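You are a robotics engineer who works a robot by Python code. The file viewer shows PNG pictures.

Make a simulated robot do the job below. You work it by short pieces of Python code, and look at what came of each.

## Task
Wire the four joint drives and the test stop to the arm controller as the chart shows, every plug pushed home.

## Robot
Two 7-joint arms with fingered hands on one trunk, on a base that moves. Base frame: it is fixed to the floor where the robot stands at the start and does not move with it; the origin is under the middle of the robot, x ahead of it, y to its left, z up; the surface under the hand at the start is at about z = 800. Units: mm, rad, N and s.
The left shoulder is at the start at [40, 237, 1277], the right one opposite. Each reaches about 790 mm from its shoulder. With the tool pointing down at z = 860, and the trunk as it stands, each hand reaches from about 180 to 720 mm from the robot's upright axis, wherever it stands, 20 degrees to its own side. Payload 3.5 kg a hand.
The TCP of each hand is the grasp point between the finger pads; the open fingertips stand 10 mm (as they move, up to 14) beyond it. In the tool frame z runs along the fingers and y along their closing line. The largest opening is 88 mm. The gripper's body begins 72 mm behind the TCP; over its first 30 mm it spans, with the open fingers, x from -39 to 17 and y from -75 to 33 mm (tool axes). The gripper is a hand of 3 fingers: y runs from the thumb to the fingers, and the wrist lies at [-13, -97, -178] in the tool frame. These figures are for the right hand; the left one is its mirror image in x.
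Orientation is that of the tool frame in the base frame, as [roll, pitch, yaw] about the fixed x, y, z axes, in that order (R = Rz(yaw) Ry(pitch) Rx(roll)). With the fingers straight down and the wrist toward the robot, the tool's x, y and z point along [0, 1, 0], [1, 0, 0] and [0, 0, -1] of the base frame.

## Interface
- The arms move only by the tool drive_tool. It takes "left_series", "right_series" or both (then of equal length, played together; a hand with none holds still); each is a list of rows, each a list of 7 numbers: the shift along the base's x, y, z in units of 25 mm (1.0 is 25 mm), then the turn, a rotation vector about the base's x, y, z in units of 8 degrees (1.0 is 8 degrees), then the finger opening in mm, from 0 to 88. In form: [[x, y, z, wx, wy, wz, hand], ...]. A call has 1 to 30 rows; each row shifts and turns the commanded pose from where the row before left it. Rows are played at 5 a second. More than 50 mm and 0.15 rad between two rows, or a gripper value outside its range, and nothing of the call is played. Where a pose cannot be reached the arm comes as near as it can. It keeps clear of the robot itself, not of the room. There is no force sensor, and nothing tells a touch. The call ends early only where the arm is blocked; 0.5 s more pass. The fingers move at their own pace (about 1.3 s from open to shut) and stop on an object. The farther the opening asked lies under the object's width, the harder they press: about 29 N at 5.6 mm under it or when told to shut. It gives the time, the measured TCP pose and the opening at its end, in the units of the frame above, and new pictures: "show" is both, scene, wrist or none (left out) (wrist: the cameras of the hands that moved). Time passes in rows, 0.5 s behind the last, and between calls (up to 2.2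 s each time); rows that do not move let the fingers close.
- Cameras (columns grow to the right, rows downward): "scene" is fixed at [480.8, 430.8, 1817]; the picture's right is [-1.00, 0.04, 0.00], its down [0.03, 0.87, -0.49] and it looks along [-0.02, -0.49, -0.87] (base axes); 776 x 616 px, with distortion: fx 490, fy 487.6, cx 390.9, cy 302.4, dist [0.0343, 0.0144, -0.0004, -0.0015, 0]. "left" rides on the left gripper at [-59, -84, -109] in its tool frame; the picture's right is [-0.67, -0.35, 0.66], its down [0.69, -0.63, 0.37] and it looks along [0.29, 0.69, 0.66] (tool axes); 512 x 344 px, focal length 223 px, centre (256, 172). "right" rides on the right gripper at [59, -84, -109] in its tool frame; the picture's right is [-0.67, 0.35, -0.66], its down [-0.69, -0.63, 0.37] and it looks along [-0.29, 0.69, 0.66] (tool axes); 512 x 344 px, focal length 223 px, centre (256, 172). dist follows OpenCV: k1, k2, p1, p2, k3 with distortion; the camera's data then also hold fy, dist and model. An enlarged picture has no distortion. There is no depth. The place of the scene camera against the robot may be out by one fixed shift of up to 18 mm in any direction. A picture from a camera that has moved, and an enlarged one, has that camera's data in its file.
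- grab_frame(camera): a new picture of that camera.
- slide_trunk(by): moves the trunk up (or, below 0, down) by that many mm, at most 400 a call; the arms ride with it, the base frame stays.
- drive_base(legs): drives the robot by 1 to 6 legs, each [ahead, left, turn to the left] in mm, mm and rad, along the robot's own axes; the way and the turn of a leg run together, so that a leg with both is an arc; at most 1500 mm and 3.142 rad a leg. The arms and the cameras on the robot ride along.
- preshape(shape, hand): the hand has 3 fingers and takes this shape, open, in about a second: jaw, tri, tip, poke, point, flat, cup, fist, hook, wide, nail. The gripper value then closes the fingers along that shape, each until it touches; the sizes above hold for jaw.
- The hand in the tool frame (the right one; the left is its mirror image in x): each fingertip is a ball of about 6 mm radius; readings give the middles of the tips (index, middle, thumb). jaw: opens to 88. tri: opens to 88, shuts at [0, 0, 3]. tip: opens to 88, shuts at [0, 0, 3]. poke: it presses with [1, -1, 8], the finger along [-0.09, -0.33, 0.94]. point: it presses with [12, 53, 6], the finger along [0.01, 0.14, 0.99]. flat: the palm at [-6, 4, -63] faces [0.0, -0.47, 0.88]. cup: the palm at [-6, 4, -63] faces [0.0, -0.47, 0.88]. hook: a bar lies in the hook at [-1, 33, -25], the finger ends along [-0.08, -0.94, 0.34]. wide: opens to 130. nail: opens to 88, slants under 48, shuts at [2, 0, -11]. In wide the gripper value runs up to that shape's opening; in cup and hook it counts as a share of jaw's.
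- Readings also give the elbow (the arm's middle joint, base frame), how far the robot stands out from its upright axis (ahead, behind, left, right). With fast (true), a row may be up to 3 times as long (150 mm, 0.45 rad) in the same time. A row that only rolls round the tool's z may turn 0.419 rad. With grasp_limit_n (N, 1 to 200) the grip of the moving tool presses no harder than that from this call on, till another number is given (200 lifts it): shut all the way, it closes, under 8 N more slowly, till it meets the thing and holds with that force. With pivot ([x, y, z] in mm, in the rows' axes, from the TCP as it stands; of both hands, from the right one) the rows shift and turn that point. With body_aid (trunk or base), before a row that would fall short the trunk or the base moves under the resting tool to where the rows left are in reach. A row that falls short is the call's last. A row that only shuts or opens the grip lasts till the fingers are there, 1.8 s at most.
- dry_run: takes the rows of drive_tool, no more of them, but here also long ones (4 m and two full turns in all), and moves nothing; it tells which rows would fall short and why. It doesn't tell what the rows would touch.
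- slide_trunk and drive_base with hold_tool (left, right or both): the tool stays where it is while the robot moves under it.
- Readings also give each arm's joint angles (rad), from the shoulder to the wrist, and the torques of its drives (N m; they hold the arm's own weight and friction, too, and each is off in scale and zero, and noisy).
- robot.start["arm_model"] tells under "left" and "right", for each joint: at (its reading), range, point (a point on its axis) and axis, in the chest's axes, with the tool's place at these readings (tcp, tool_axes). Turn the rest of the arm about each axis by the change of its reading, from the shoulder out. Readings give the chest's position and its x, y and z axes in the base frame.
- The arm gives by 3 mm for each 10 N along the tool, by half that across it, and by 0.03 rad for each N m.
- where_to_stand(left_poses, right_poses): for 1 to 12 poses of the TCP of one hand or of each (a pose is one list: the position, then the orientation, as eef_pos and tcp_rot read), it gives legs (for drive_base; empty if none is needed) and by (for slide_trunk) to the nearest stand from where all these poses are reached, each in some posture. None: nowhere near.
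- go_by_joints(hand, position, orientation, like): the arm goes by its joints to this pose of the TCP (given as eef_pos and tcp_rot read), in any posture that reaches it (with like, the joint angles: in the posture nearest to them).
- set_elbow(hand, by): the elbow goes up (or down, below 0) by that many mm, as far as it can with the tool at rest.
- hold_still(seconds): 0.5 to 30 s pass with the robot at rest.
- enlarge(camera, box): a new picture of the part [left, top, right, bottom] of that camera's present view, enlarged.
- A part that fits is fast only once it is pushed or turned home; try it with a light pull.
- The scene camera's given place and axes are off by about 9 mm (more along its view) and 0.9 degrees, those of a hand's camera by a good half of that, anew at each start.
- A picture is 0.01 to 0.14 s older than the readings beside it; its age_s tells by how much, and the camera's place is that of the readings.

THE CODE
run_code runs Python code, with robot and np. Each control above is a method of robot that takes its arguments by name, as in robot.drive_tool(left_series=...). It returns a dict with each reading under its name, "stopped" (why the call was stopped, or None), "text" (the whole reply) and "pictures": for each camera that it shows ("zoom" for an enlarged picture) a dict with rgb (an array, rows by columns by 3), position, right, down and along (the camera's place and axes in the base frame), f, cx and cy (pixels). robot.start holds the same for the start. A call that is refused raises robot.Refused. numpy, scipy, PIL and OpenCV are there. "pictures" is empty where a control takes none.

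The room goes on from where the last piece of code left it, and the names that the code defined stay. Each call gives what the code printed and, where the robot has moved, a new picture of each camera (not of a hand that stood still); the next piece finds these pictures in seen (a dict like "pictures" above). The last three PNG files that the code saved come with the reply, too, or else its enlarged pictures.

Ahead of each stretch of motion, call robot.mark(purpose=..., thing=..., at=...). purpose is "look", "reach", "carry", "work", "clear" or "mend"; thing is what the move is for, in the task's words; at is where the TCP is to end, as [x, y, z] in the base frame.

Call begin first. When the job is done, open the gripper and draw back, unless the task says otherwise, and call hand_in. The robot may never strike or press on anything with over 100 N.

Request:
begin()

```text
The code runs in /workdir/runs/start0.
clock: 0.0
left_eef_pos: [501.9, 33.2, 1132.0]
left_tcp_rot: [-3.141, -0.001, 1.57]
left_gripper_width: 87.7
left_shape: jaw
left_fingertips: [[-5.5, 49.3, 1.6], [8.9, 50.2, 3.1], [-0.2, -49.5, 0.3]]
left_joint angles: [1.196, 0.473, -0.759, 1.794, 1.494, -2.304, 1.972]
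left_joint torques: [14.6, 2.47, 4.65, 2.02, -0.03, -0.19, 0.13]
left_elbow: [324.2, 292.7, 1190.8]
right_eef_pos: [312.0, -365.4, 1061.6]
right_tcp_rot: [-3.14, -0.002, 1.571]
right_gripper_width: 87.4
right_shape: jaw
right_fingertips: [[5.7, 48.5, 1.3], [-9.3, 49.3, 3.3], [0.2, -50.1, 0.7]]
right_joint angles: [0.01, 2.323, -0.515, 2.512, 0.62, -0.476, 1.881]
right_joint torques: [4.67, 7.01, 3.55, -0.36, -0.3, -0.16, 0.09]
right_elbow: [54.1, -472.0, 1459.3]
trunk travel left (down, up): [-341.0, 114.0]
robot x, y, heading: [0.1, -0.2, -0.002]
stands out: [566.0, 230.0, 358.0, 548.0]
chest position: [-17.0, -2.1, 1265.8]
chest axes: [[0.9993, 0.0, -0.0378], [0.0, 1.0, 0.0011], [0.0378, -0.0011, 0.9993]]
at 0 s; pictures: scene, right, left
```

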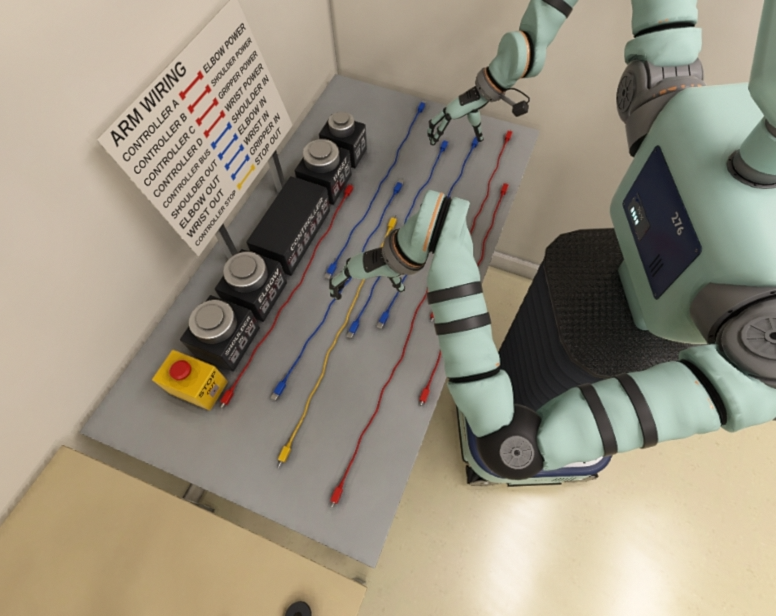

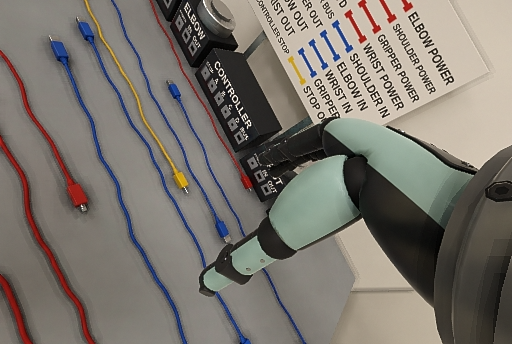

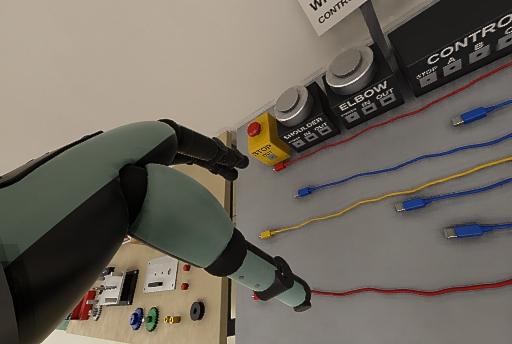

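```python
import json
print(robot.start.keys())
print({k:(v if k!='rgb' else v.shape) for k,v in robot.start['pictures']['scene'].items()})
print(robot.start['arm_model'])
from PIL import Image
def save(p,name):
    Image.fromarray(np.asarray(p['rgb']).astype(np.uint8)).save(name)
r=robot.enlarge(camera='scene',box=[90,0,310,260]); save(r['pictures']['zoom'],'a.png')
print({k:(v if k!='rgb' else v.shape) for k,v in r['pictures']['zoom'].items()})
r=robot.enlarge(camera='scene',box=[140,230,320,420]); save(r['pictures']['zoom'],'b.png')
r=robot.enlarge(camera='scene',box=[240,100,420,290]); save(r['pictures']['zoom'],'c.png')
```

```text
dict_keys(['stopped', 'text', 'clock', 'left_eef_pos', 'left_tcp_rot', 'left_gripper_width', 'left_shape', 'left_fingertips', 'left_joint angles', 'left_joint torques', 'left_elbow', 'right_eef_pos', 'right_tcp_rot', 'right_gripper_width', 'right_shape', 'right_fingertips', 'right_joint angles', 'right_joint torques', 'right_elbow', 'trunk travel left (down, up)', 'robot x, y, heading', 'stands out', 'chest position', 'chest axes', 'pictures', 'arm_model'])
{'position': array([ 480.8,  430.8, 1817. ]), 'right': array([-0.9993,  0.0362,  0.    ]), 'down': array([ 0.0316,  0.8712, -0.49  ]), 'along': array([-0.0177, -0.4897, -0.8717]), 'f': 490.0, 'cx': 390.9, 'cy': 302.4, 'fy': 487.6, 'dist': array([ 0.0343,  0.0144, -0.0004, -0.0015,  0.    ]), 'model': 'radial', 'age_s': 0.08, 'rgb': (616, 776, 3)}
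{'left': {'at': [1.1952, 0.47246, -0.75992, 1.7949, 1.494, -2.30418, 1.97152], 'range': [[-1.15192, 2.96706], [-0.40143, 2.56563], [-2.56563, 2.56563], [0.03491, 2.51327], [-2.86234, 2.86234], [-2.86234, 2.86234], [-3.00197, 3.00197]], 'point': [[37.6, 174.5, 0.9], [56.2, 238.1, 12.9], [139.0, 262.6, -13.5], [343.1, 295.5, -63.6], [386.2, 217.8, -27.3], [417.7, 48.0, 61.9], [452.5, 47.9, 19.3]], 'axis': [[0.0005, -0.9557, -0.2944], [0.3651, -0.2739, 0.8897], [-0.917, -0.2704, 0.2931], [-0.1353, -0.4804, -0.8666], [-0.162, 0.8736, -0.459], [-0.9339, 0.3375, -0.1179], [-0.6328, 0.0013, 0.7743]], 'slides': [False, False, False, False, False, False, False], 'tcp': [521.5, 35.0, -112.0], 'tool_axes': [[-0.0002, 1.0, -0.0019], [0.9992, 0.0002, 0.0394], [0.0394, -0.0019, -0.9992]]}, 'right': {'at': [0.0103, 2.32391, -0.51435, 2.5117, 0.61977, -0.47613, 1.88199], 'range': [[-1.15192, 2.96706], [-0.40143, 2.56563], [-2.56563, 2.56563], [0.03491, 2.51327], [-2.86234, 2.86234], [-2.86234, 2.86234], [-3.00197, 3.00197]], 'point': [[37.6, -171.6, 1.3], [37.8, -239.0, 1.4], [37.3, -304.8, 63.3], [61.4, -468.1, 197.5], [129.3, -452.4, 131.7], [230.5, -376.2, -15.8], [265.3, -376.2, -58.4]], 'axis': [[-0.0006, -0.955, 0.2966], [-0.9999, -0.003, -0.0116], [-0.0058, -0.7288, 0.6847], [0.4828, 0.5976, 0.6402], [0.5205, 0.3921, -0.7585], [0.9549, 0.2655, 0.1331], [0.632, -0.0005, -0.775]], 'slides': [False, False, False, False, False, False, False], 'tcp': [334.1, -363.6, -189.8], 'tool_axes': [[-0.0003, 1.0, -0.0009], [0.9993, 0.0003, 0.0383], [0.0383, -0.0009, -0.9993]]}}
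{'position': array([ 480.8,  430.8, 1817. ]), 'right': array([-0.9993,  0.0362,  0.    ]), 'down': array([ 0.0316,  0.8712, -0.49  ]), 'along': array([-0.0177, -0.4897, -0.8717]), 'f': 1174.0, 'cx': 837.1, 'cy': 715.9, 'age_s': 0.08, 'rgb': (616, 776, 3)}
at 0 s; pictures: a.png, b.png, c.png
```

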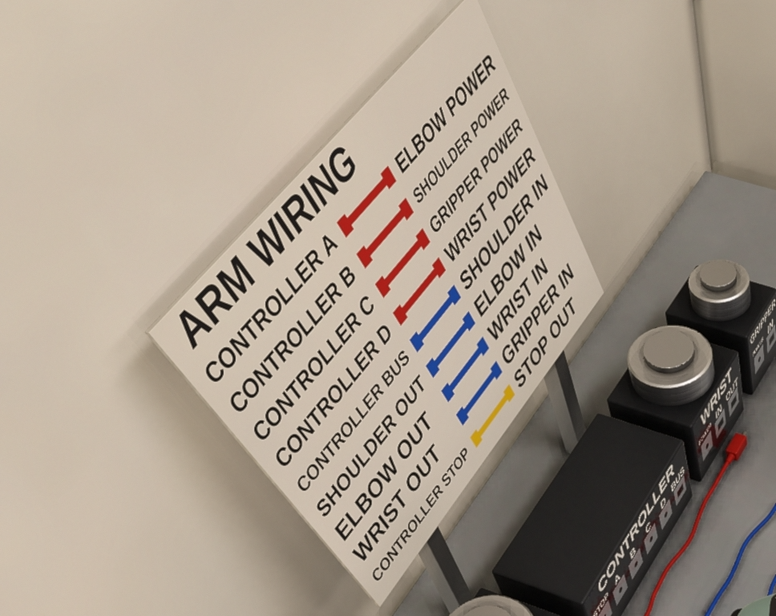

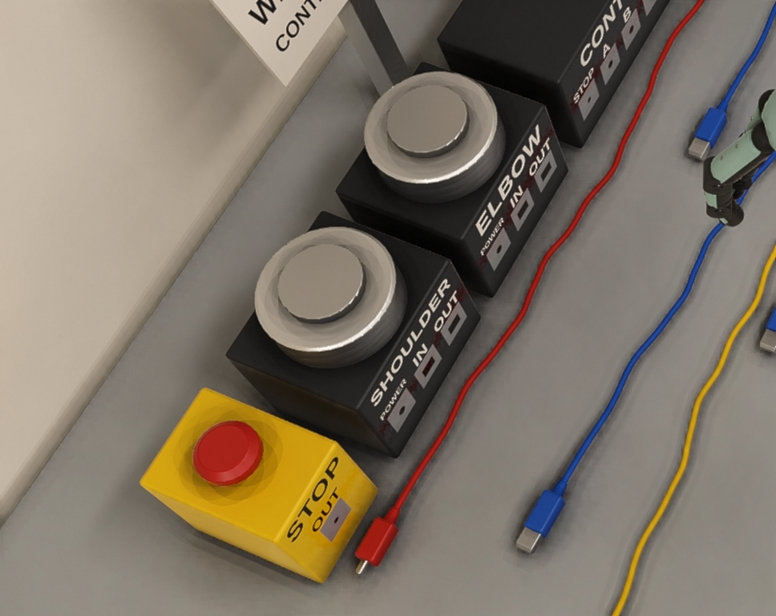

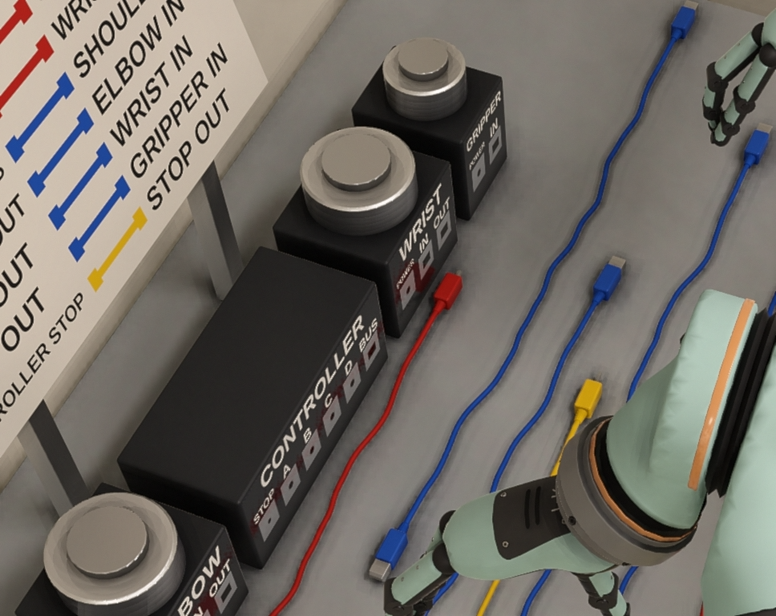

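```python
import cv2
def cam(p):
    return {k:p[k] for k in p if k!='rgb'}
def ray(p,u,v):
    f=p['f'];fy=p.get('fy',f)
    if 'dist' in p and p['dist'] is not None:
        K=np.array([[f,0,p['cx']],[0,fy,p['cy']],[0,0,1.]])
        xy=cv2.undistortPoints(np.array([[[u,v]]],float),K,np.array(p['dist'],float))[0,0]
    else: xy=[(u-p['cx'])/f,(v-p['cy'])/fy]
    d=xy[0]*np.array(p['right'])+xy[1]*np.array(p['down'])+np.array(p['along'])
    return np.array(p['position'],float),d/np.linalg.norm(d)
def onz(p,u,v,z):
    o,d=ray(p,u,v); return o+d*(z-o[2])/d[2]
def proj(p,P):
    P=np.atleast_2d(np.array(P,float))-np.array(p['position'])
    x=P@np.array(p['right']);y=P@np.array(p['down']);z=P@np.array(p['along'])
    x=x/z;y=y/z
    if 'dist' in p and p['dist'] is not None:
        k1,k2,p1,p2,k3=p['dist'];r2=x*x+y*y;g=1+k1*r2+k2*r2**2+k3*r2**3
        x,y=x*g+2*p1*x*y+p2*(r2+2*x*x),y*g+p1*(r2+2*y*y)+2*p2*x*y
    return np.stack([p['f']*x+p['cx'],p.get('fy',p['f'])*y+p['cy']],1)
def tri(*obs):
    A=np.zeros((3,3));b=np.zeros(3);rs=[]
    for p,u,v in obs:
        o,d=ray(p,u,v);M=np.eye(3)-np.outer(d,d);A+=M;b+=M@o;rs.append((o,d))
    X=np.linalg.solve(A,b)
    return X,[round(float(np.linalg.norm(np.cross(X-o,d))),1) for o,d in rs]
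def zoom(c,box,name=None):
    p=robot.enlarge(camera=c,box=[int(b) for b in box])['pictures']['zoom']
    if name: save(p,name)
    return p
np.set_printoptions(precision=1,suppress=True,linewidth=160)
S0=robot.start['pictures']['scene'];L0=robot.start['pictures']['left'];R0=robot.start['pictures']['right']
print(cam(L0),cam(R0))
za=zoom('left',[250,60,420,180],'a.png')
zb=zoom('left',[370,20,512,130],'b.png')
zc=zoom('right',[170,30,320,210],'c.png')
```

```text
{'position': array([ 419.2,  -25.8, 1241.6]), 'right': array([-0.3, -0.7, -0.7]), 'down': array([-0.6,  0.7, -0.4]), 'along': array([ 0.7,  0.3, -0.7]), 'f': 222.8, 'cx': 256.0, 'cy': 172.0, 'age_s': 0.026} {'position': array([ 227.6, -307.1, 1169. ]), 'right': array([ 0.3, -0.7,  0.7]), 'down': array([-0.6, -0.7, -0.4]), 'along': array([ 0.7, -0.3, -0.7]), 'f': 222.8, 'cx': 256.0, 'cy': 172.0, 'age_s': 0.031}
at 0 s; pictures: a.png, b.png, c.png
```

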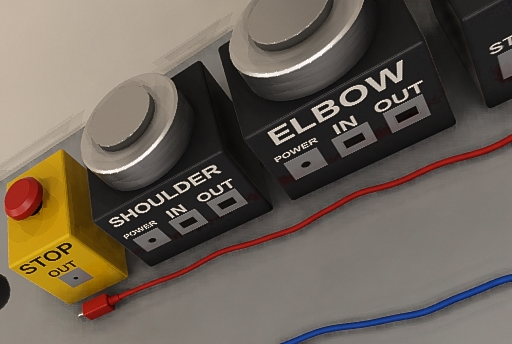

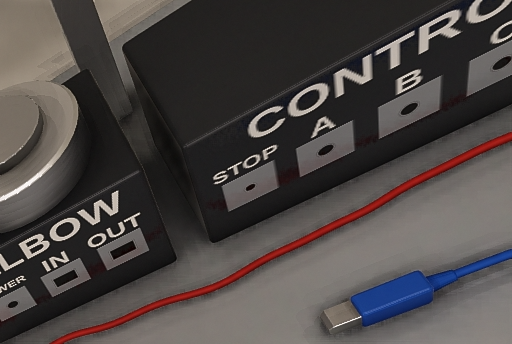

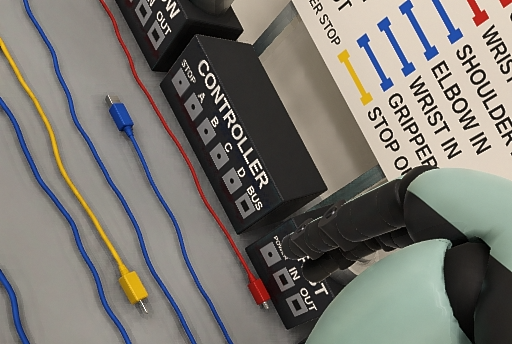

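```python
z1=zoom('left',[427,95,512,152],'a.png')
z2=zoom('left',[427,200,512,257],'b.png')
z3=zoom('right',[40,15,125,72],'c.png')
```

```text
at 0 s; pictures: a.png, b.png, c.png
```

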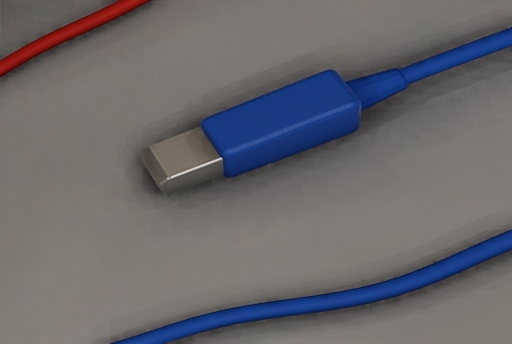

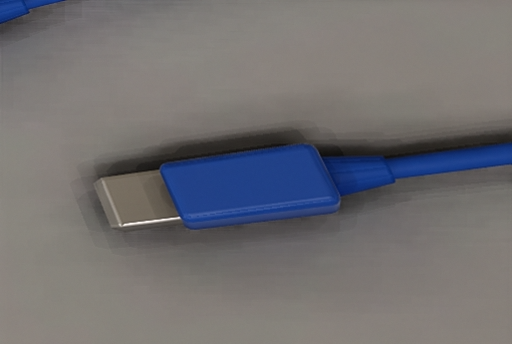

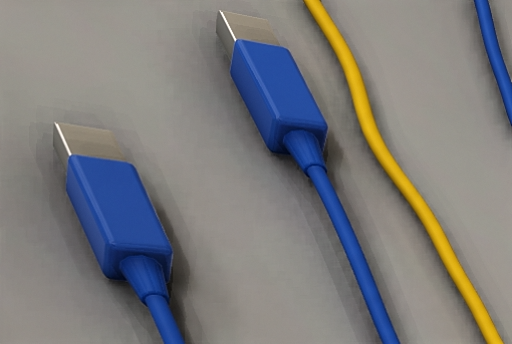

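```python
t1=zoom('scene',[200,330,450,530],'a.png')
t2=zoom('scene',[310,90,550,280],'b.png')
t3=zoom('scene',[290,220,500,390],'c.png')
```

```text
at 0 s; pictures: a.png, b.png, c.png
```

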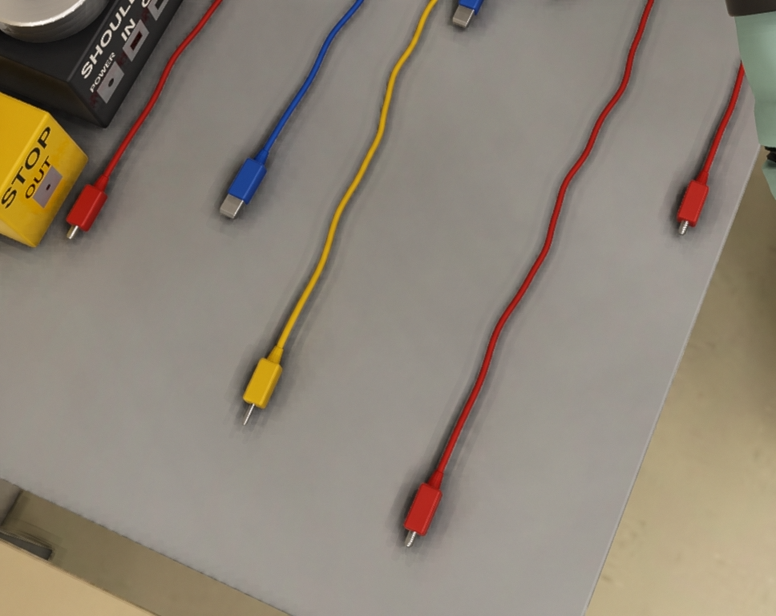

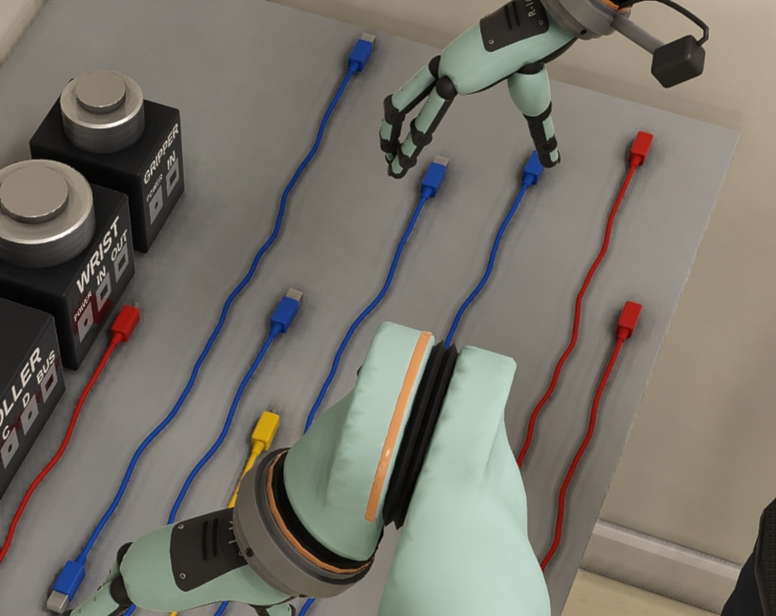

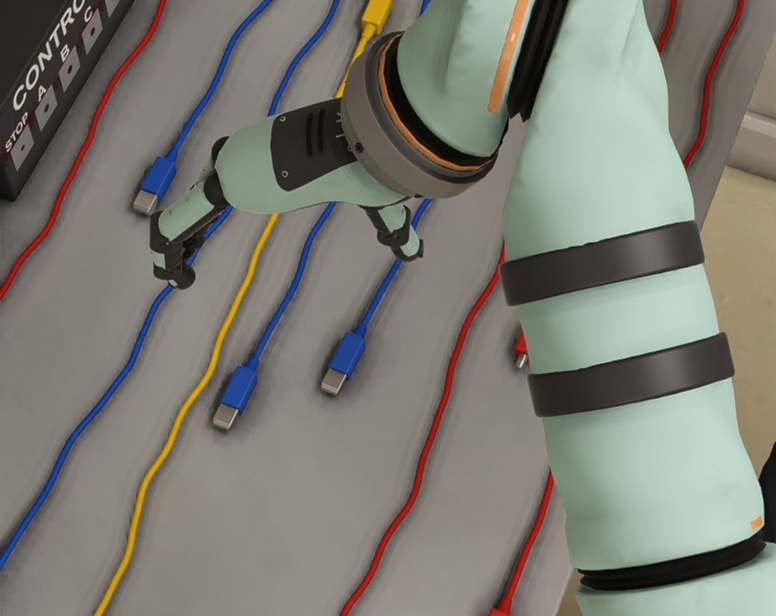

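```python
np.set_printoptions(precision=3,suppress=True,linewidth=160)
print(cam(L0));print(cam(R0))
np.set_printoptions(precision=1,suppress=True,linewidth=160)
# B1 left plug body centre: z1 (280,118); t3 (158,177)
print(tri((z1,280,112),(t3,158,175),(zc,120,112)))
print(tri((z2,245,180),(t3,347,350),(z3,122,203)))
def topmap(p,z,x0=150,x1=900,y0=-800,y1=500,s=1):
    # rows: x descending; cols: y descending
    xs=np.arange(x1,x0,-1/s);ys=np.arange(y1,y0,-1/s)
    X,Y=np.meshgrid(xs,ys,indexing='ij')
    uv=proj(p,np.stack([X.ravel(),Y.ravel(),np.full(X.size,z)],1)).reshape(X.shape+(2,)).astype(np.float32)
    im=cv2.remap(np.asarray(p['rgb']).astype(np.uint8),uv[...,0],uv[...,1],cv2.INTER_CUBIC)
    im=np.ascontiguousarray(im)
    for x in range(int(np.ceil(x0/100))*100,x1,100):
        cv2.line(im,(0,int((x1-x)*s)),(im.shape[1],int((x1-x)*s)),(255,255,255),1);cv2.putText(im,str(x),(2,int((x1-x)*s)-2),0,0.45,(0,255,0),1)
    for y in range(int(np.ceil(y0/100))*100,y1,100):
        cv2.line(im,(int((y1-y)*s),0),(int((y1-y)*s),im.shape[0]),(255,255,255),1);cv2.putText(im,str(y),(int((y1-y)*s)+2,12),0,0.45,(0,255,0),1)
    return im
Image.fromarray(topmap(S0,805,x0=100,x1=1150,y0=-900,y1=500)).save('a.png')
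Image.fromarray(topmap(L0,805,x0=100,x1=1150,y0=-900,y1=500)).save('b.png')
Image.fromarray(topmap(R0,805,x0=100,x1=1150,y0=-900,y1=500)).save('c.png')
```

```text
{'position': array([ 419.2,  -25.8, 1241.6]), 'right': array([-0.348, -0.67 , -0.656]), 'down': array([-0.631,  0.685, -0.364]), 'along': array([ 0.693,  0.286, -0.661]), 'f': 222.8, 'cx': 256.0, 'cy': 172.0, 'age_s': 0.026}
{'position': array([ 227.6, -307.1, 1169. ]), 'right': array([ 0.349, -0.671,  0.654]), 'down': array([-0.63 , -0.684, -0.366]), 'along': array([ 0.693, -0.284, -0.662]), 'f': 222.8, 'cx': 256.0, 'cy': 172.0, 'age_s': 0.031}
(array([ 595. , -213.9,  828.9]), [1.9, 9.6, 10.1])
(array([476.2, -81.2, 828.4]), [4.6, 6.1, 5.4])
at 0 s; pictures: a.png, b.png, c.png
```

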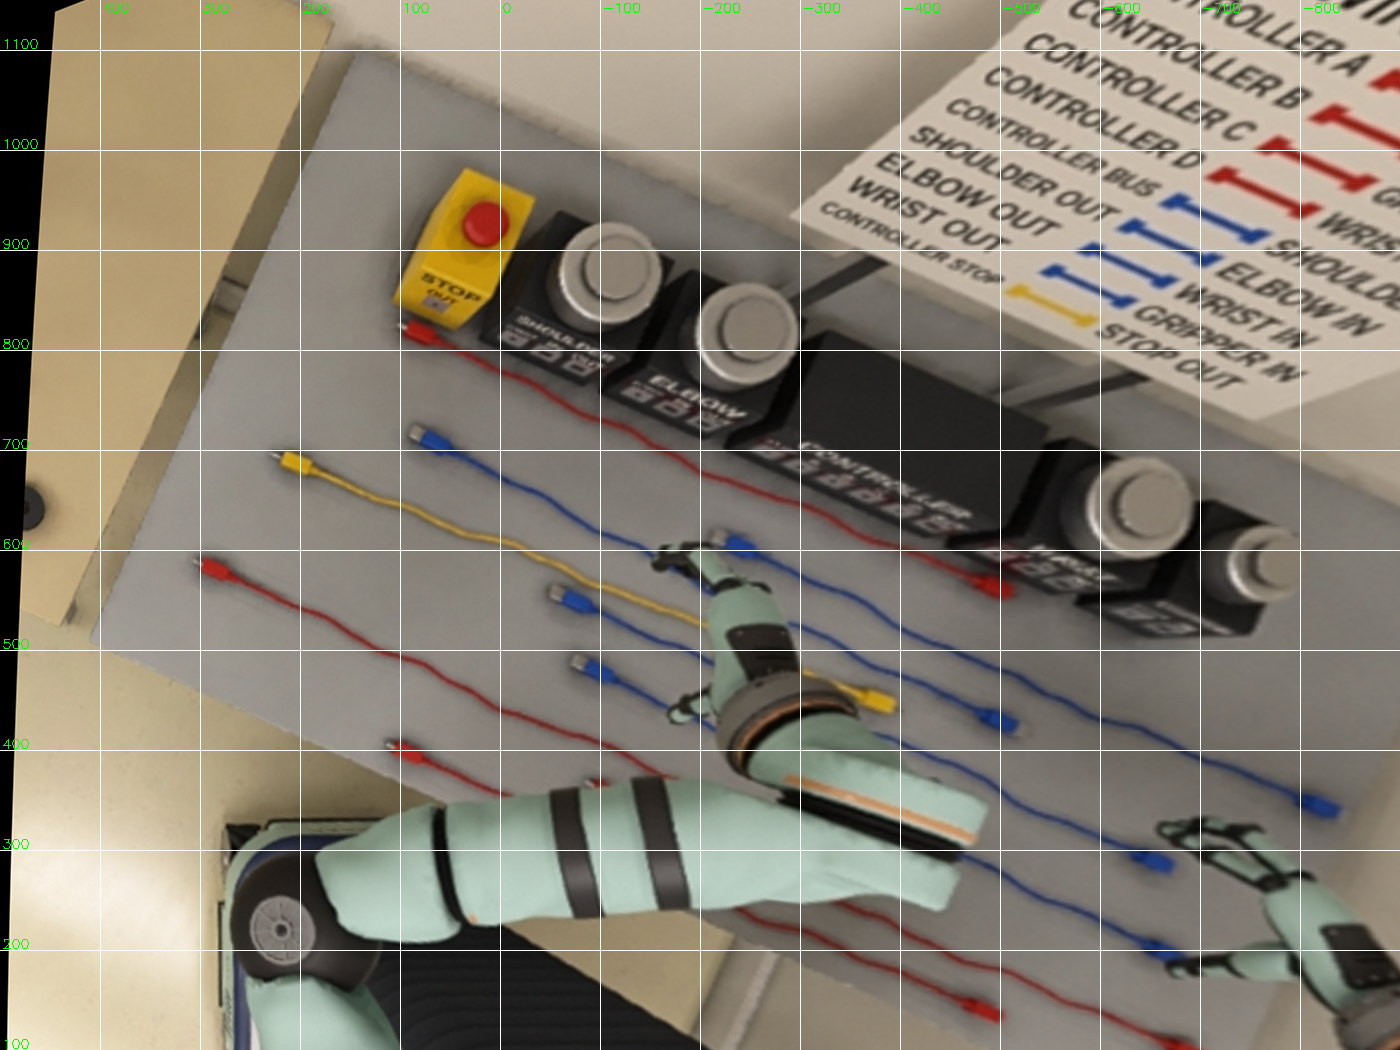

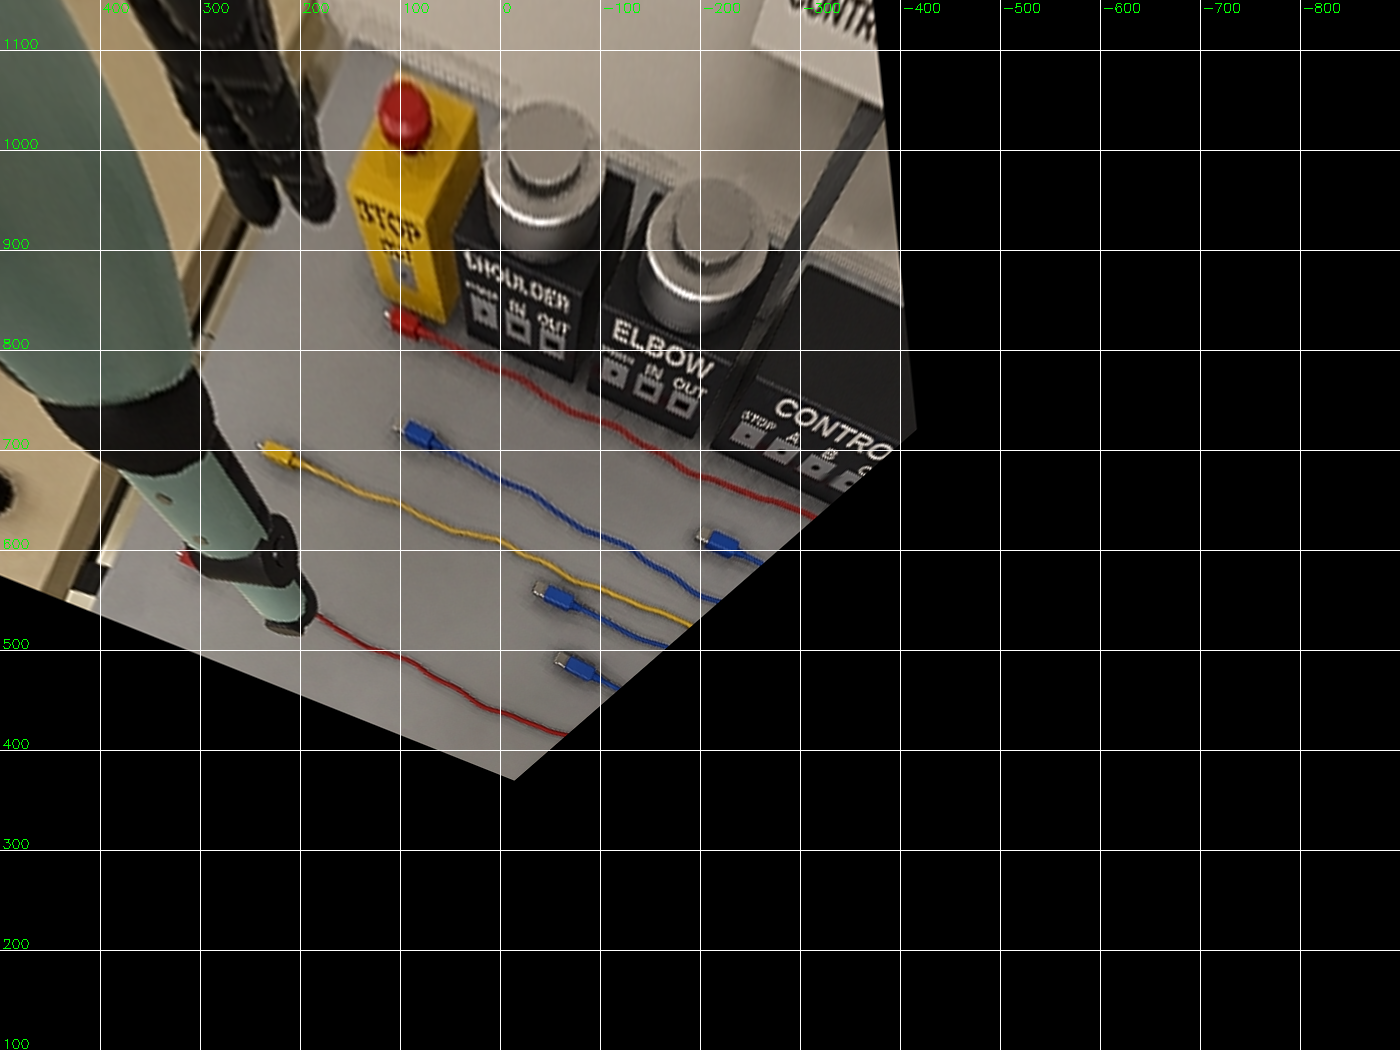

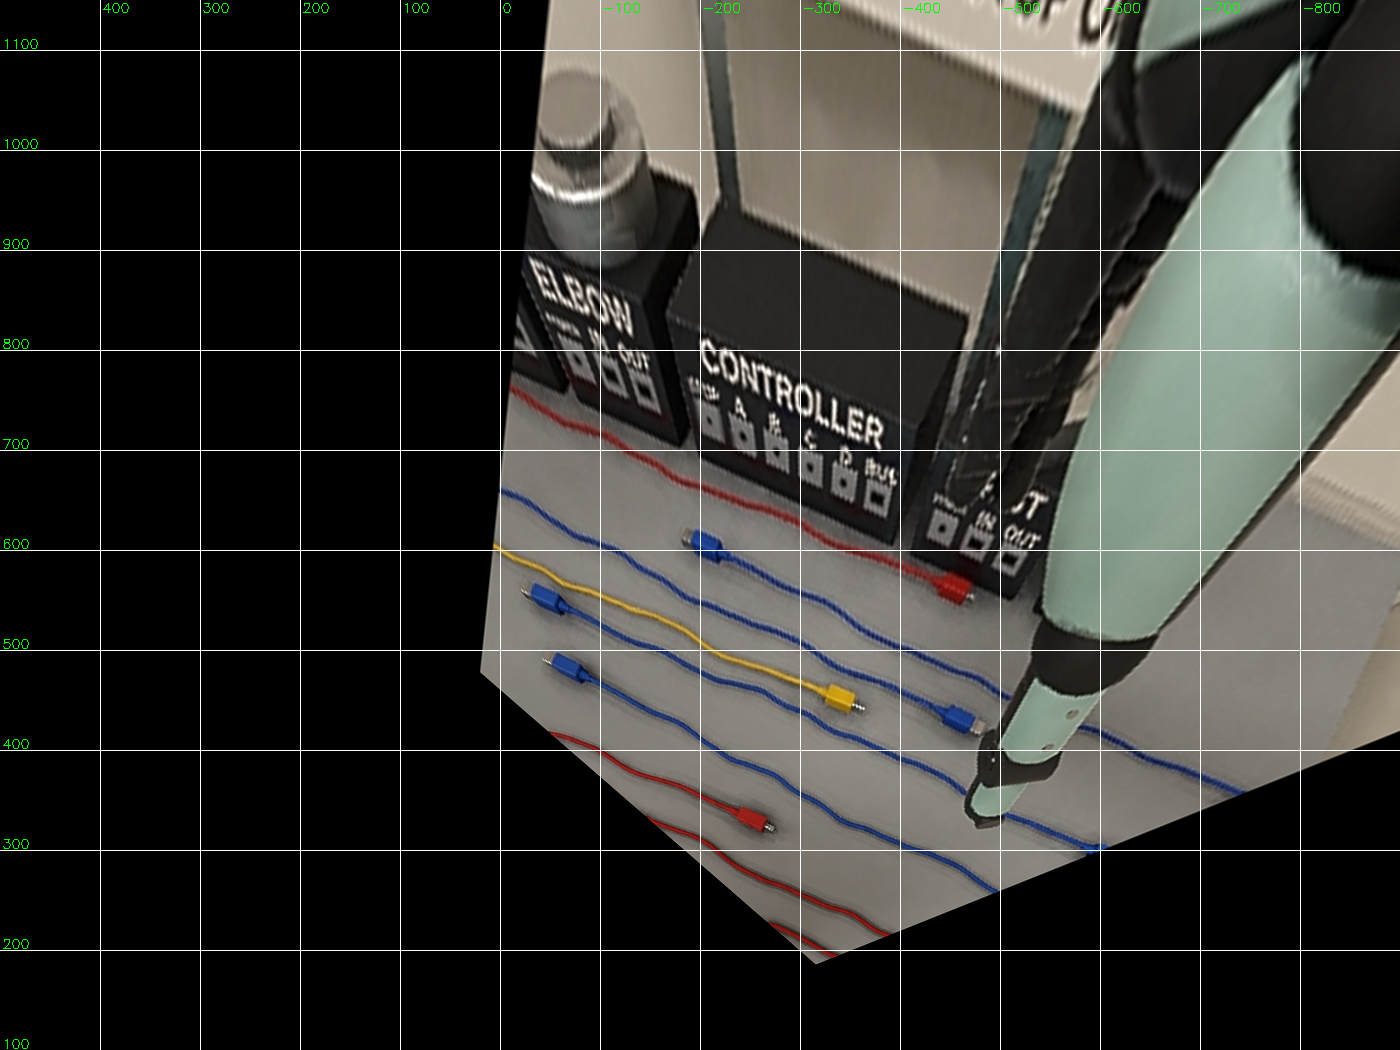

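```python
s1=zoom('scene',[175,305,305,408],'a.png')
s2=zoom('scene',[235,205,365,308],'b.png')
s3=zoom('scene',[285,125,415,228],'c.png')
```

```text
at 0 s; pictures: a.png, b.png, c.png
```

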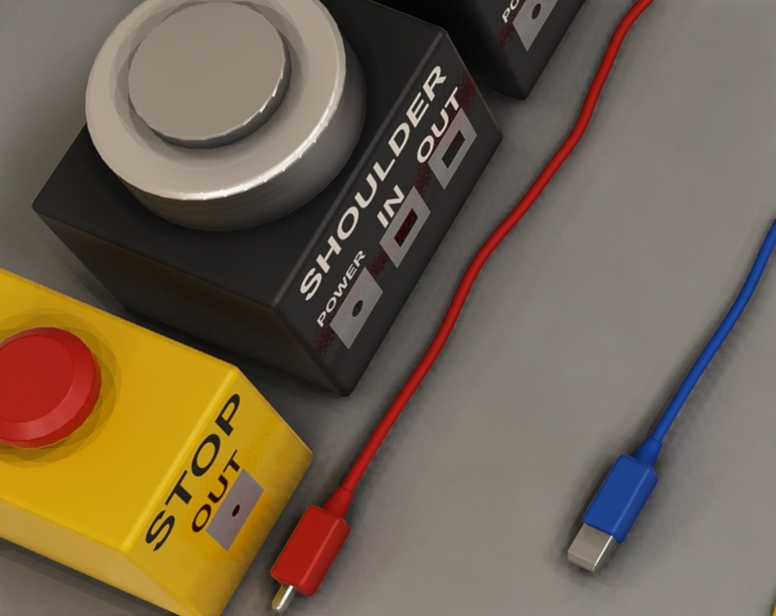

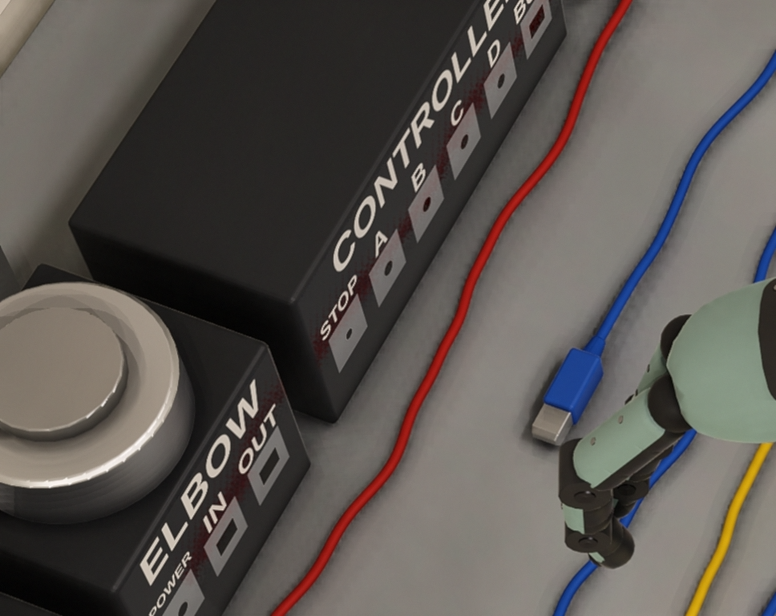

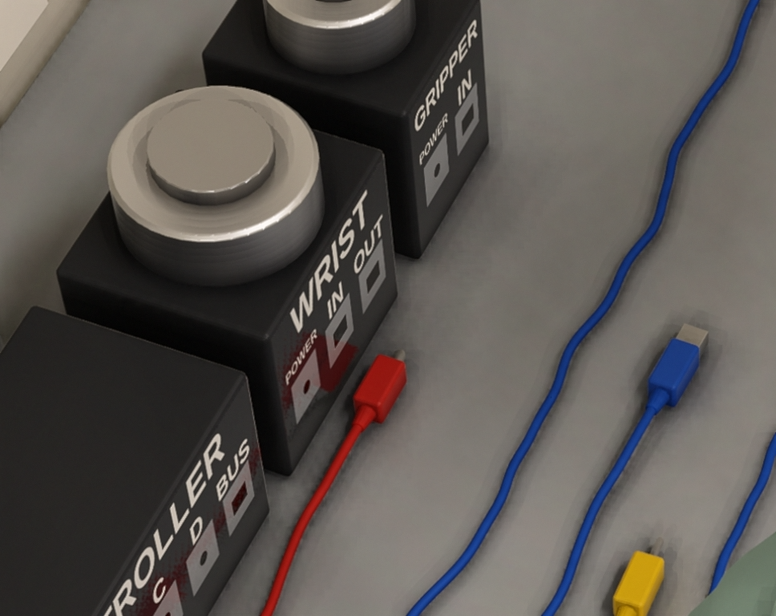

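```python
l1=zoom('left',[252,118,338,175],'a.png')
l2=zoom('left',[325,75,411,132],'b.png')
l3=zoom('left',[412,40,512,107],'c.png')
```

```text
at 0 s; pictures: a.png, b.png, c.png
```

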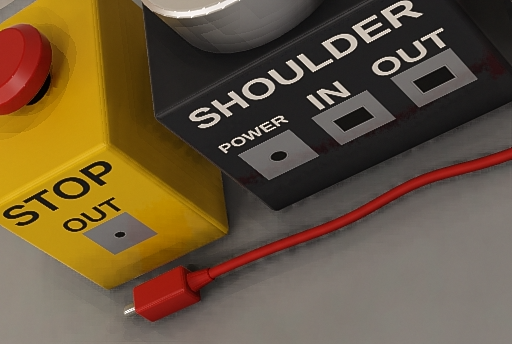

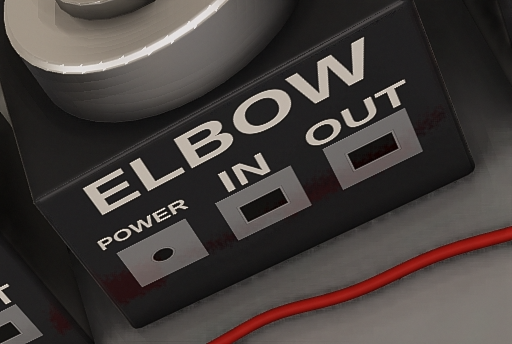

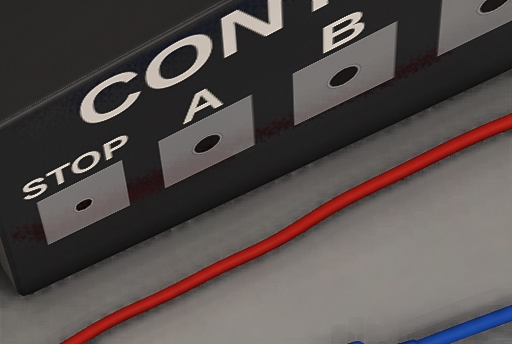

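```python
r1=zoom('right',[150,10,256,81],'a.png')
r2=zoom('right',[175,65,295,146],'b.png')
r3=zoom('right',[215,145,301,202],'c.png')
```

```text
at 0 s; pictures: a.png, b.png, c.png
```

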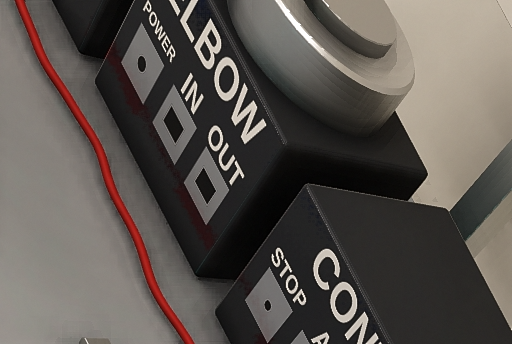

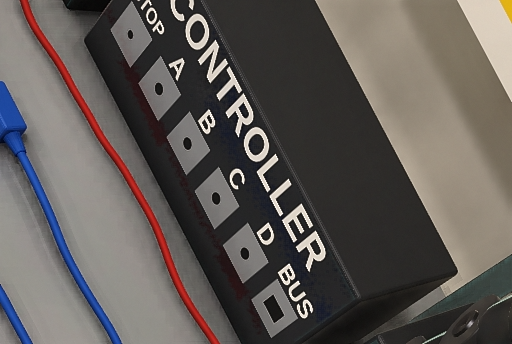

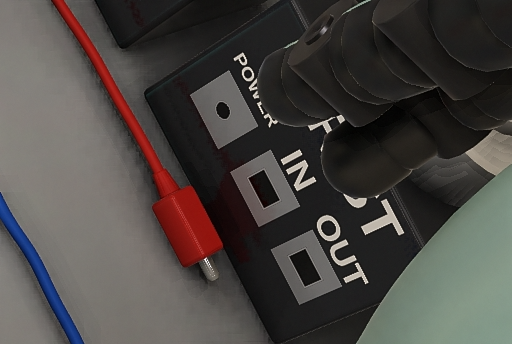

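```python
from scipy.optimize import least_squares
from scipy.spatial.transform import Rotation as Rot
OBS=[]  # (camname, pic(cam dict), pointname, u, v, sigma)
def add(cn,p,d,sig=1.0):
    for k,(u,v) in d.items(): OBS.append((cn,cam(p),k,float(u),float(v),sig))
add('scene',s1,dict(S_OUT=(236,511),SH_P=(357,308),SH_IN=(405,226),SH_OUT=(453,150),EL_P=(537,10)))
add('scene',s2,dict(EL_IN=(226,538),EL_OUT=(268,467),C_STOP=(349,334),A=(388,268),B=(427,204),C=(464,141),D=(501,80),BUS=(537,21)))
add('scene',s3,dict(D=(202,558),BUS=(239,500),WR_P=(306,387),WR_IN=(339,331),WR_OUT=(373,275),GR_P=(437,170),GR_IN=(467,120)))
add('left',l1,dict(S_OUT=(120,234),SH_P=(279,156),SH_IN=(353,120),SH_OUT=(434,80)))
add('left',l2,dict(EL_P=(162,255),EL_IN=(264,204),EL_OUT=(374,150)))
add('left',l3,dict(C_STOP=(84,205),A=(207,144),B=(343,76)))
add('right',r1,dict(EL_P=(142,64),EL_IN=(174,124),EL_OUT=(206,186),C_STOP=(267,305)))
add('right',r2,dict(C_STOP=(130,35),A=(159,89),B=(187,143),C=(216,198),D=(245,253),BUS=(274,309)))
add('right',r3,dict(WR_P=(223,110),WR_IN=(265,188),WR_OUT=(307,267)))
add('scene',s1,dict(shBL=(347,394),shBR=(501,138),shTL=(277,303),shTR=(443,28),stBR=(312,454),stTR=(237,367),stTL=(125,551),elBL=(524,98)),2.5)
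add('left',l1,dict(shBL=(275,209),shTL=(155,114),stBR=(228,232),stTR=(110,143)),2.5)
add('scene',s2,dict(elBR=(310,464),elTR=(266,343),elTL=(115,595),coBL=(333,421),coTL=(294,302),coBR=(565,33)),2.5)
add('left',l2,dict(elBL=(135,328),elBR=(474,170),elTL=(36,202),elTR=(406,1)),2.5)
add('left',l3,dict(coBL=(22,294)),2.5)
add('right',r1,dict(elBR=(199,276),elTR=(286,143),elBL=(96,80),coTL=(307,186),coBL=(216,311)),2.5)
add('scene',s3,dict(wrBL=(288,474),wrBR=(397,295),coBR=(268,514),coTR=(245,375),grBL=(415,256),grBR=(488,148)),2.5)
add('right',r3,dict(wrBL=(145,93),coBR=(124,47)),2.5)
add('right',r2,dict(coTR=(357,298)),2.5)
# plugs (top face centres)
add('left',z1,dict(b1L=(274,108)),4); add('scene',s2,dict(b1L=(570,382)),3)
add('left',z2,dict(b4L=(248,181)),4); add('scene',t3,dict(b4L=(345,350),b3L=(237,385)),2); add('right',z3,dict(b4L=(120,202),b3L=(283,87)),4)
CORR={'scene':np.zeros(6),'left':np.zeros(6),'right':np.zeros(6)}
def corr(p,c):
    q=dict(p);R=np.stack([p['right'],p['down'],p['along']],1).astype(float)
    U,_,Vt=np.linalg.svd(R);R=U@Vt
    q['position']=np.array(p['position'])+R@c[:3]
    R2=R@Rot.from_rotvec(c[3:]).as_matrix()
    q['right'],q['down'],q['along']=R2.T
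    return q
SOCK=['S_OUT','SH_P','SH_IN','SH_OUT','EL_P','EL_IN','EL_OUT','C_STOP','A','B','C','D','BUS','WR_P','WR_IN','WR_OUT','GR_P','GR_IN']
def ba0():
    names=sorted({o[2] for o in OBS})
    X0=[]
    for n in names:
        ob=[(o[1],o[3],o[4]) for o in OBS if o[2]==n]
        X0.append(onz(*ob[0],850))
    def un(x): return {c:x[6*i:6*i+6]*np.array([1,1,1,.01,.01,.01]) for i,c in enumerate(CORR)},dict(zip(names,x[20:].reshape(-1,3))),x[18],x[19]
    def res(x):
        C,P,zt,zs=un(x);r=[]
        for cn,p,k,u,v,s in OBS: r+=list((proj(corr(p,C[cn]),P[k])[0]-[u,v])/s)
        r+=list(C['scene']/[9,9,12,.009,.009,.009])
        for h in('left','right'): r+=list(C[h]/[3,3,3.5,.005,.005,.005])
        for n in names:
            if n in SOCK: r.append((P[n][2]-zs)/0.3)
            elif n[2]=='B': r.append((P[n][2]-zt)/0.7)
            else: r.append((P[n][2]-850)/200)
        return np.array(r)
    s=least_squares(res,np.r_[np.zeros(18),820,850,np.ravel(X0)])
    C,P,zt,zs=un(s.x);print('cost',s.cost,len(s.fun)-len(s.x),zt,zs)
    return C,P,zt,zs
C,P,zt,zs=ba0()
for c in C: print(c,C[c][:3],np.degrees(C[c][3:]).round(2))
for n in SOCK+[n for n in P if n not in SOCK]: print(n,P[n])
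```

```text
cost 24.673778876850523 92 806.973765965972 841.0296261802528
scene [ 2.3 -3.2  8.5] [-1.  -0.2  0.5]
left [0.3 2.5 4.8] [-0.2 -0.1  0. ]
right [ 3.6  0.3 -3. ] [0.  0.2 0. ]
S_OUT [831.4  90.1 841. ]
SH_P [797.6  16.7 841. ]
SH_IN [783.4 -13.9 841.1]
SH_OUT [769.  -44.3 841. ]
EL_P [ 743.  -100.5  841.1]
EL_IN [ 729.  -131.2  841. ]
EL_OUT [ 714.8 -162.1  840.9]
C_STOP [ 686.7 -221.5  841. ]
A [ 672.7 -252.3  841. ]
B [ 658.4 -282.9  841.1]
C [ 644.3 -313.8  841.1]
D [ 630.3 -344.5  841.1]
BUS [ 615.8 -375.   841. ]
WR_P [ 588.4 -434.6  841. ]
WR_IN [ 574.5 -465.5  841. ]
WR_OUT [ 560.  -496.5  841.2]
GR_P [ 530.9 -558.4  841. ]
GR_IN [ 517.  -588.7  841. ]
b1L [ 602.5 -211.6  816.7]
b3L [548.9 -54.1 817.4]
b4L [480.4 -74.4 818.6]
coBL [ 698.5 -202.   807. ]
coBR [ 608.3 -396.1  806.9]
coTL [ 697.2 -202.3  893.1]
coTR [ 607.3 -395.3  893.3]
elBL [754.2 -80.9 807.1]
elBR [ 706.7 -183.4  806.8]
elTL [754.  -80.2 892.7]
elTR [ 706.2 -182.6  894. ]
grBL [ 543.4 -540.   807. ]
grBR [ 508.8 -605.7  807. ]
shBL [808.9  36.1 807. ]
shBR [761.5 -64.9 807. ]
shTL [807.1  36.2 895.7]
shTR [774.7 -90.3 850. ]
stBR [819.   58.3 807. ]
stTL [863.9 105.8 850. ]
stTR [818.7  57.7 892.5]
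wrBL [ 599.5 -415.3  807. ]
wrBR [ 551.7 -516.8  807. ]
at 0 s; pictures: none, as the robot has not moved
```

```python
CORR=C
XY=np.array([P[n][:2] for n in SOCK]);m=XY.mean(0);dv=np.linalg.svd(XY-m)[2][0];dv*=np.sign(dv[1])
TH=np.arctan2(-dv[0],dv[1]);print(np.degrees(TH))
RT=Rot.from_euler('z',TH).as_matrix()  # table->base
def T2B(p): return np.array(p,float)@RT.T
def B2T(p): return np.array(p,float)@RT
SK={n:B2T(P[n]) for n in SOCK}
for n in SOCK: print(n,SK[n])
def cc(p,cn): return corr(p,CORR[cn])
def sample(p,PT):
    uv=proj(p,T2B(PT.reshape(-1,3))).reshape(PT.shape[:2]+(2,)).astype(np.float32)
    dep=((T2B(PT.reshape(-1,3))-p['position'])@p['along']).reshape(PT.shape[:2])
    H,W=p['rgb'].shape[:2]
    ok=(uv[...,0]>=0)&(uv[...,0]<W-1)&(uv[...,1]>=0)&(uv[...,1]<H-1)&(dep>0)
    im=cv2.remap(np.asarray(p['rgb']).astype(np.uint8),uv[...,0],uv[...,1],cv2.INTER_CUBIC)
    im[~ok]=0
    return im,ok
def tmap(ps,z,a0,a1,l0,l1,s=1,g=100):
    A,L=np.meshgrid(np.arange(a1,a0,-1/s),np.arange(l1,l0,-1/s),indexing='ij')
    PT=np.stack([A,L,np.full(A.shape,z)],-1);im=np.zeros(A.shape+(3,),np.uint8)
    for p in ps:
        i,ok=sample(p,PT);im[ok]=i[ok]
    ov=im.copy()
    for a in range(int(np.ceil(a0/g))*g,int(a1),g):
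        y=int(round((a1-a)*s));cv2.line(ov,(0,y),(im.shape[1],y),(255,255,255),1);cv2.putText(im,str(a),(2,y-2),0,0.45,(0,255,0),1);cv2.putText(ov,str(a),(2,y-2),0,0.45,(0,255,0),1)
    for l in range(int(np.ceil(l0/g))*g,int(l1),g):
        x=int(round((l1-l)*s));cv2.line(ov,(x,0),(x,im.shape[0]),(255,255,255),1);cv2.putText(im,str(l),(x+2,12),0,0.45,(0,255,0),1);cv2.putText(ov,str(l),(x+2,12),0,0.45,(0,255,0),1)
    return cv2.addWeighted(im,0.65,ov,0.35,0)
def scenemap(z=812,name='a.png'):
    ps=[cc(zoom('scene',b),'scene') for b in ([60,60,600,600],[130,300,430,540],[200,170,500,410],[290,70,560,285])]
    Image.fromarray(tmap(ps,z,230,900,-620,720,s=1.15)).save(name);return ps
ps0=scenemap()
Image.fromarray(tmap([cc(R0,'right')],812,230,900,-620,720,s=1.15)).save('b.png')
```

```text
-24.848634664629056
S_OUT [716.6 431.1 841. ]
SH_P [716.7 350.3 841. ]
SH_IN [716.7 316.6 841.1]
SH_OUT [716.4 283.  841. ]
EL_P [716.4 221.  841.1]
EL_IN [716.6 187.3 841. ]
EL_OUT [716.7 153.2 840.9]
C_STOP [716.2  87.6 841. ]
A [716.4  53.8 841. ]
B [716.3  20.  841.1]
C [716.5 -14.  841.1]
D [716.7 -47.8 841.1]
BUS [716.4 -81.5 841. ]
WR_P [ 716.5 -147.1  841. ]
WR_IN [ 716.9 -181.   841. ]
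WR_OUT [ 716.8 -215.2  841.2]
GR_P [ 716.4 -283.6  841. ]
GR_IN [ 716.5 -316.9  841. ]
at 0 s; pictures: a.png, b.png
```

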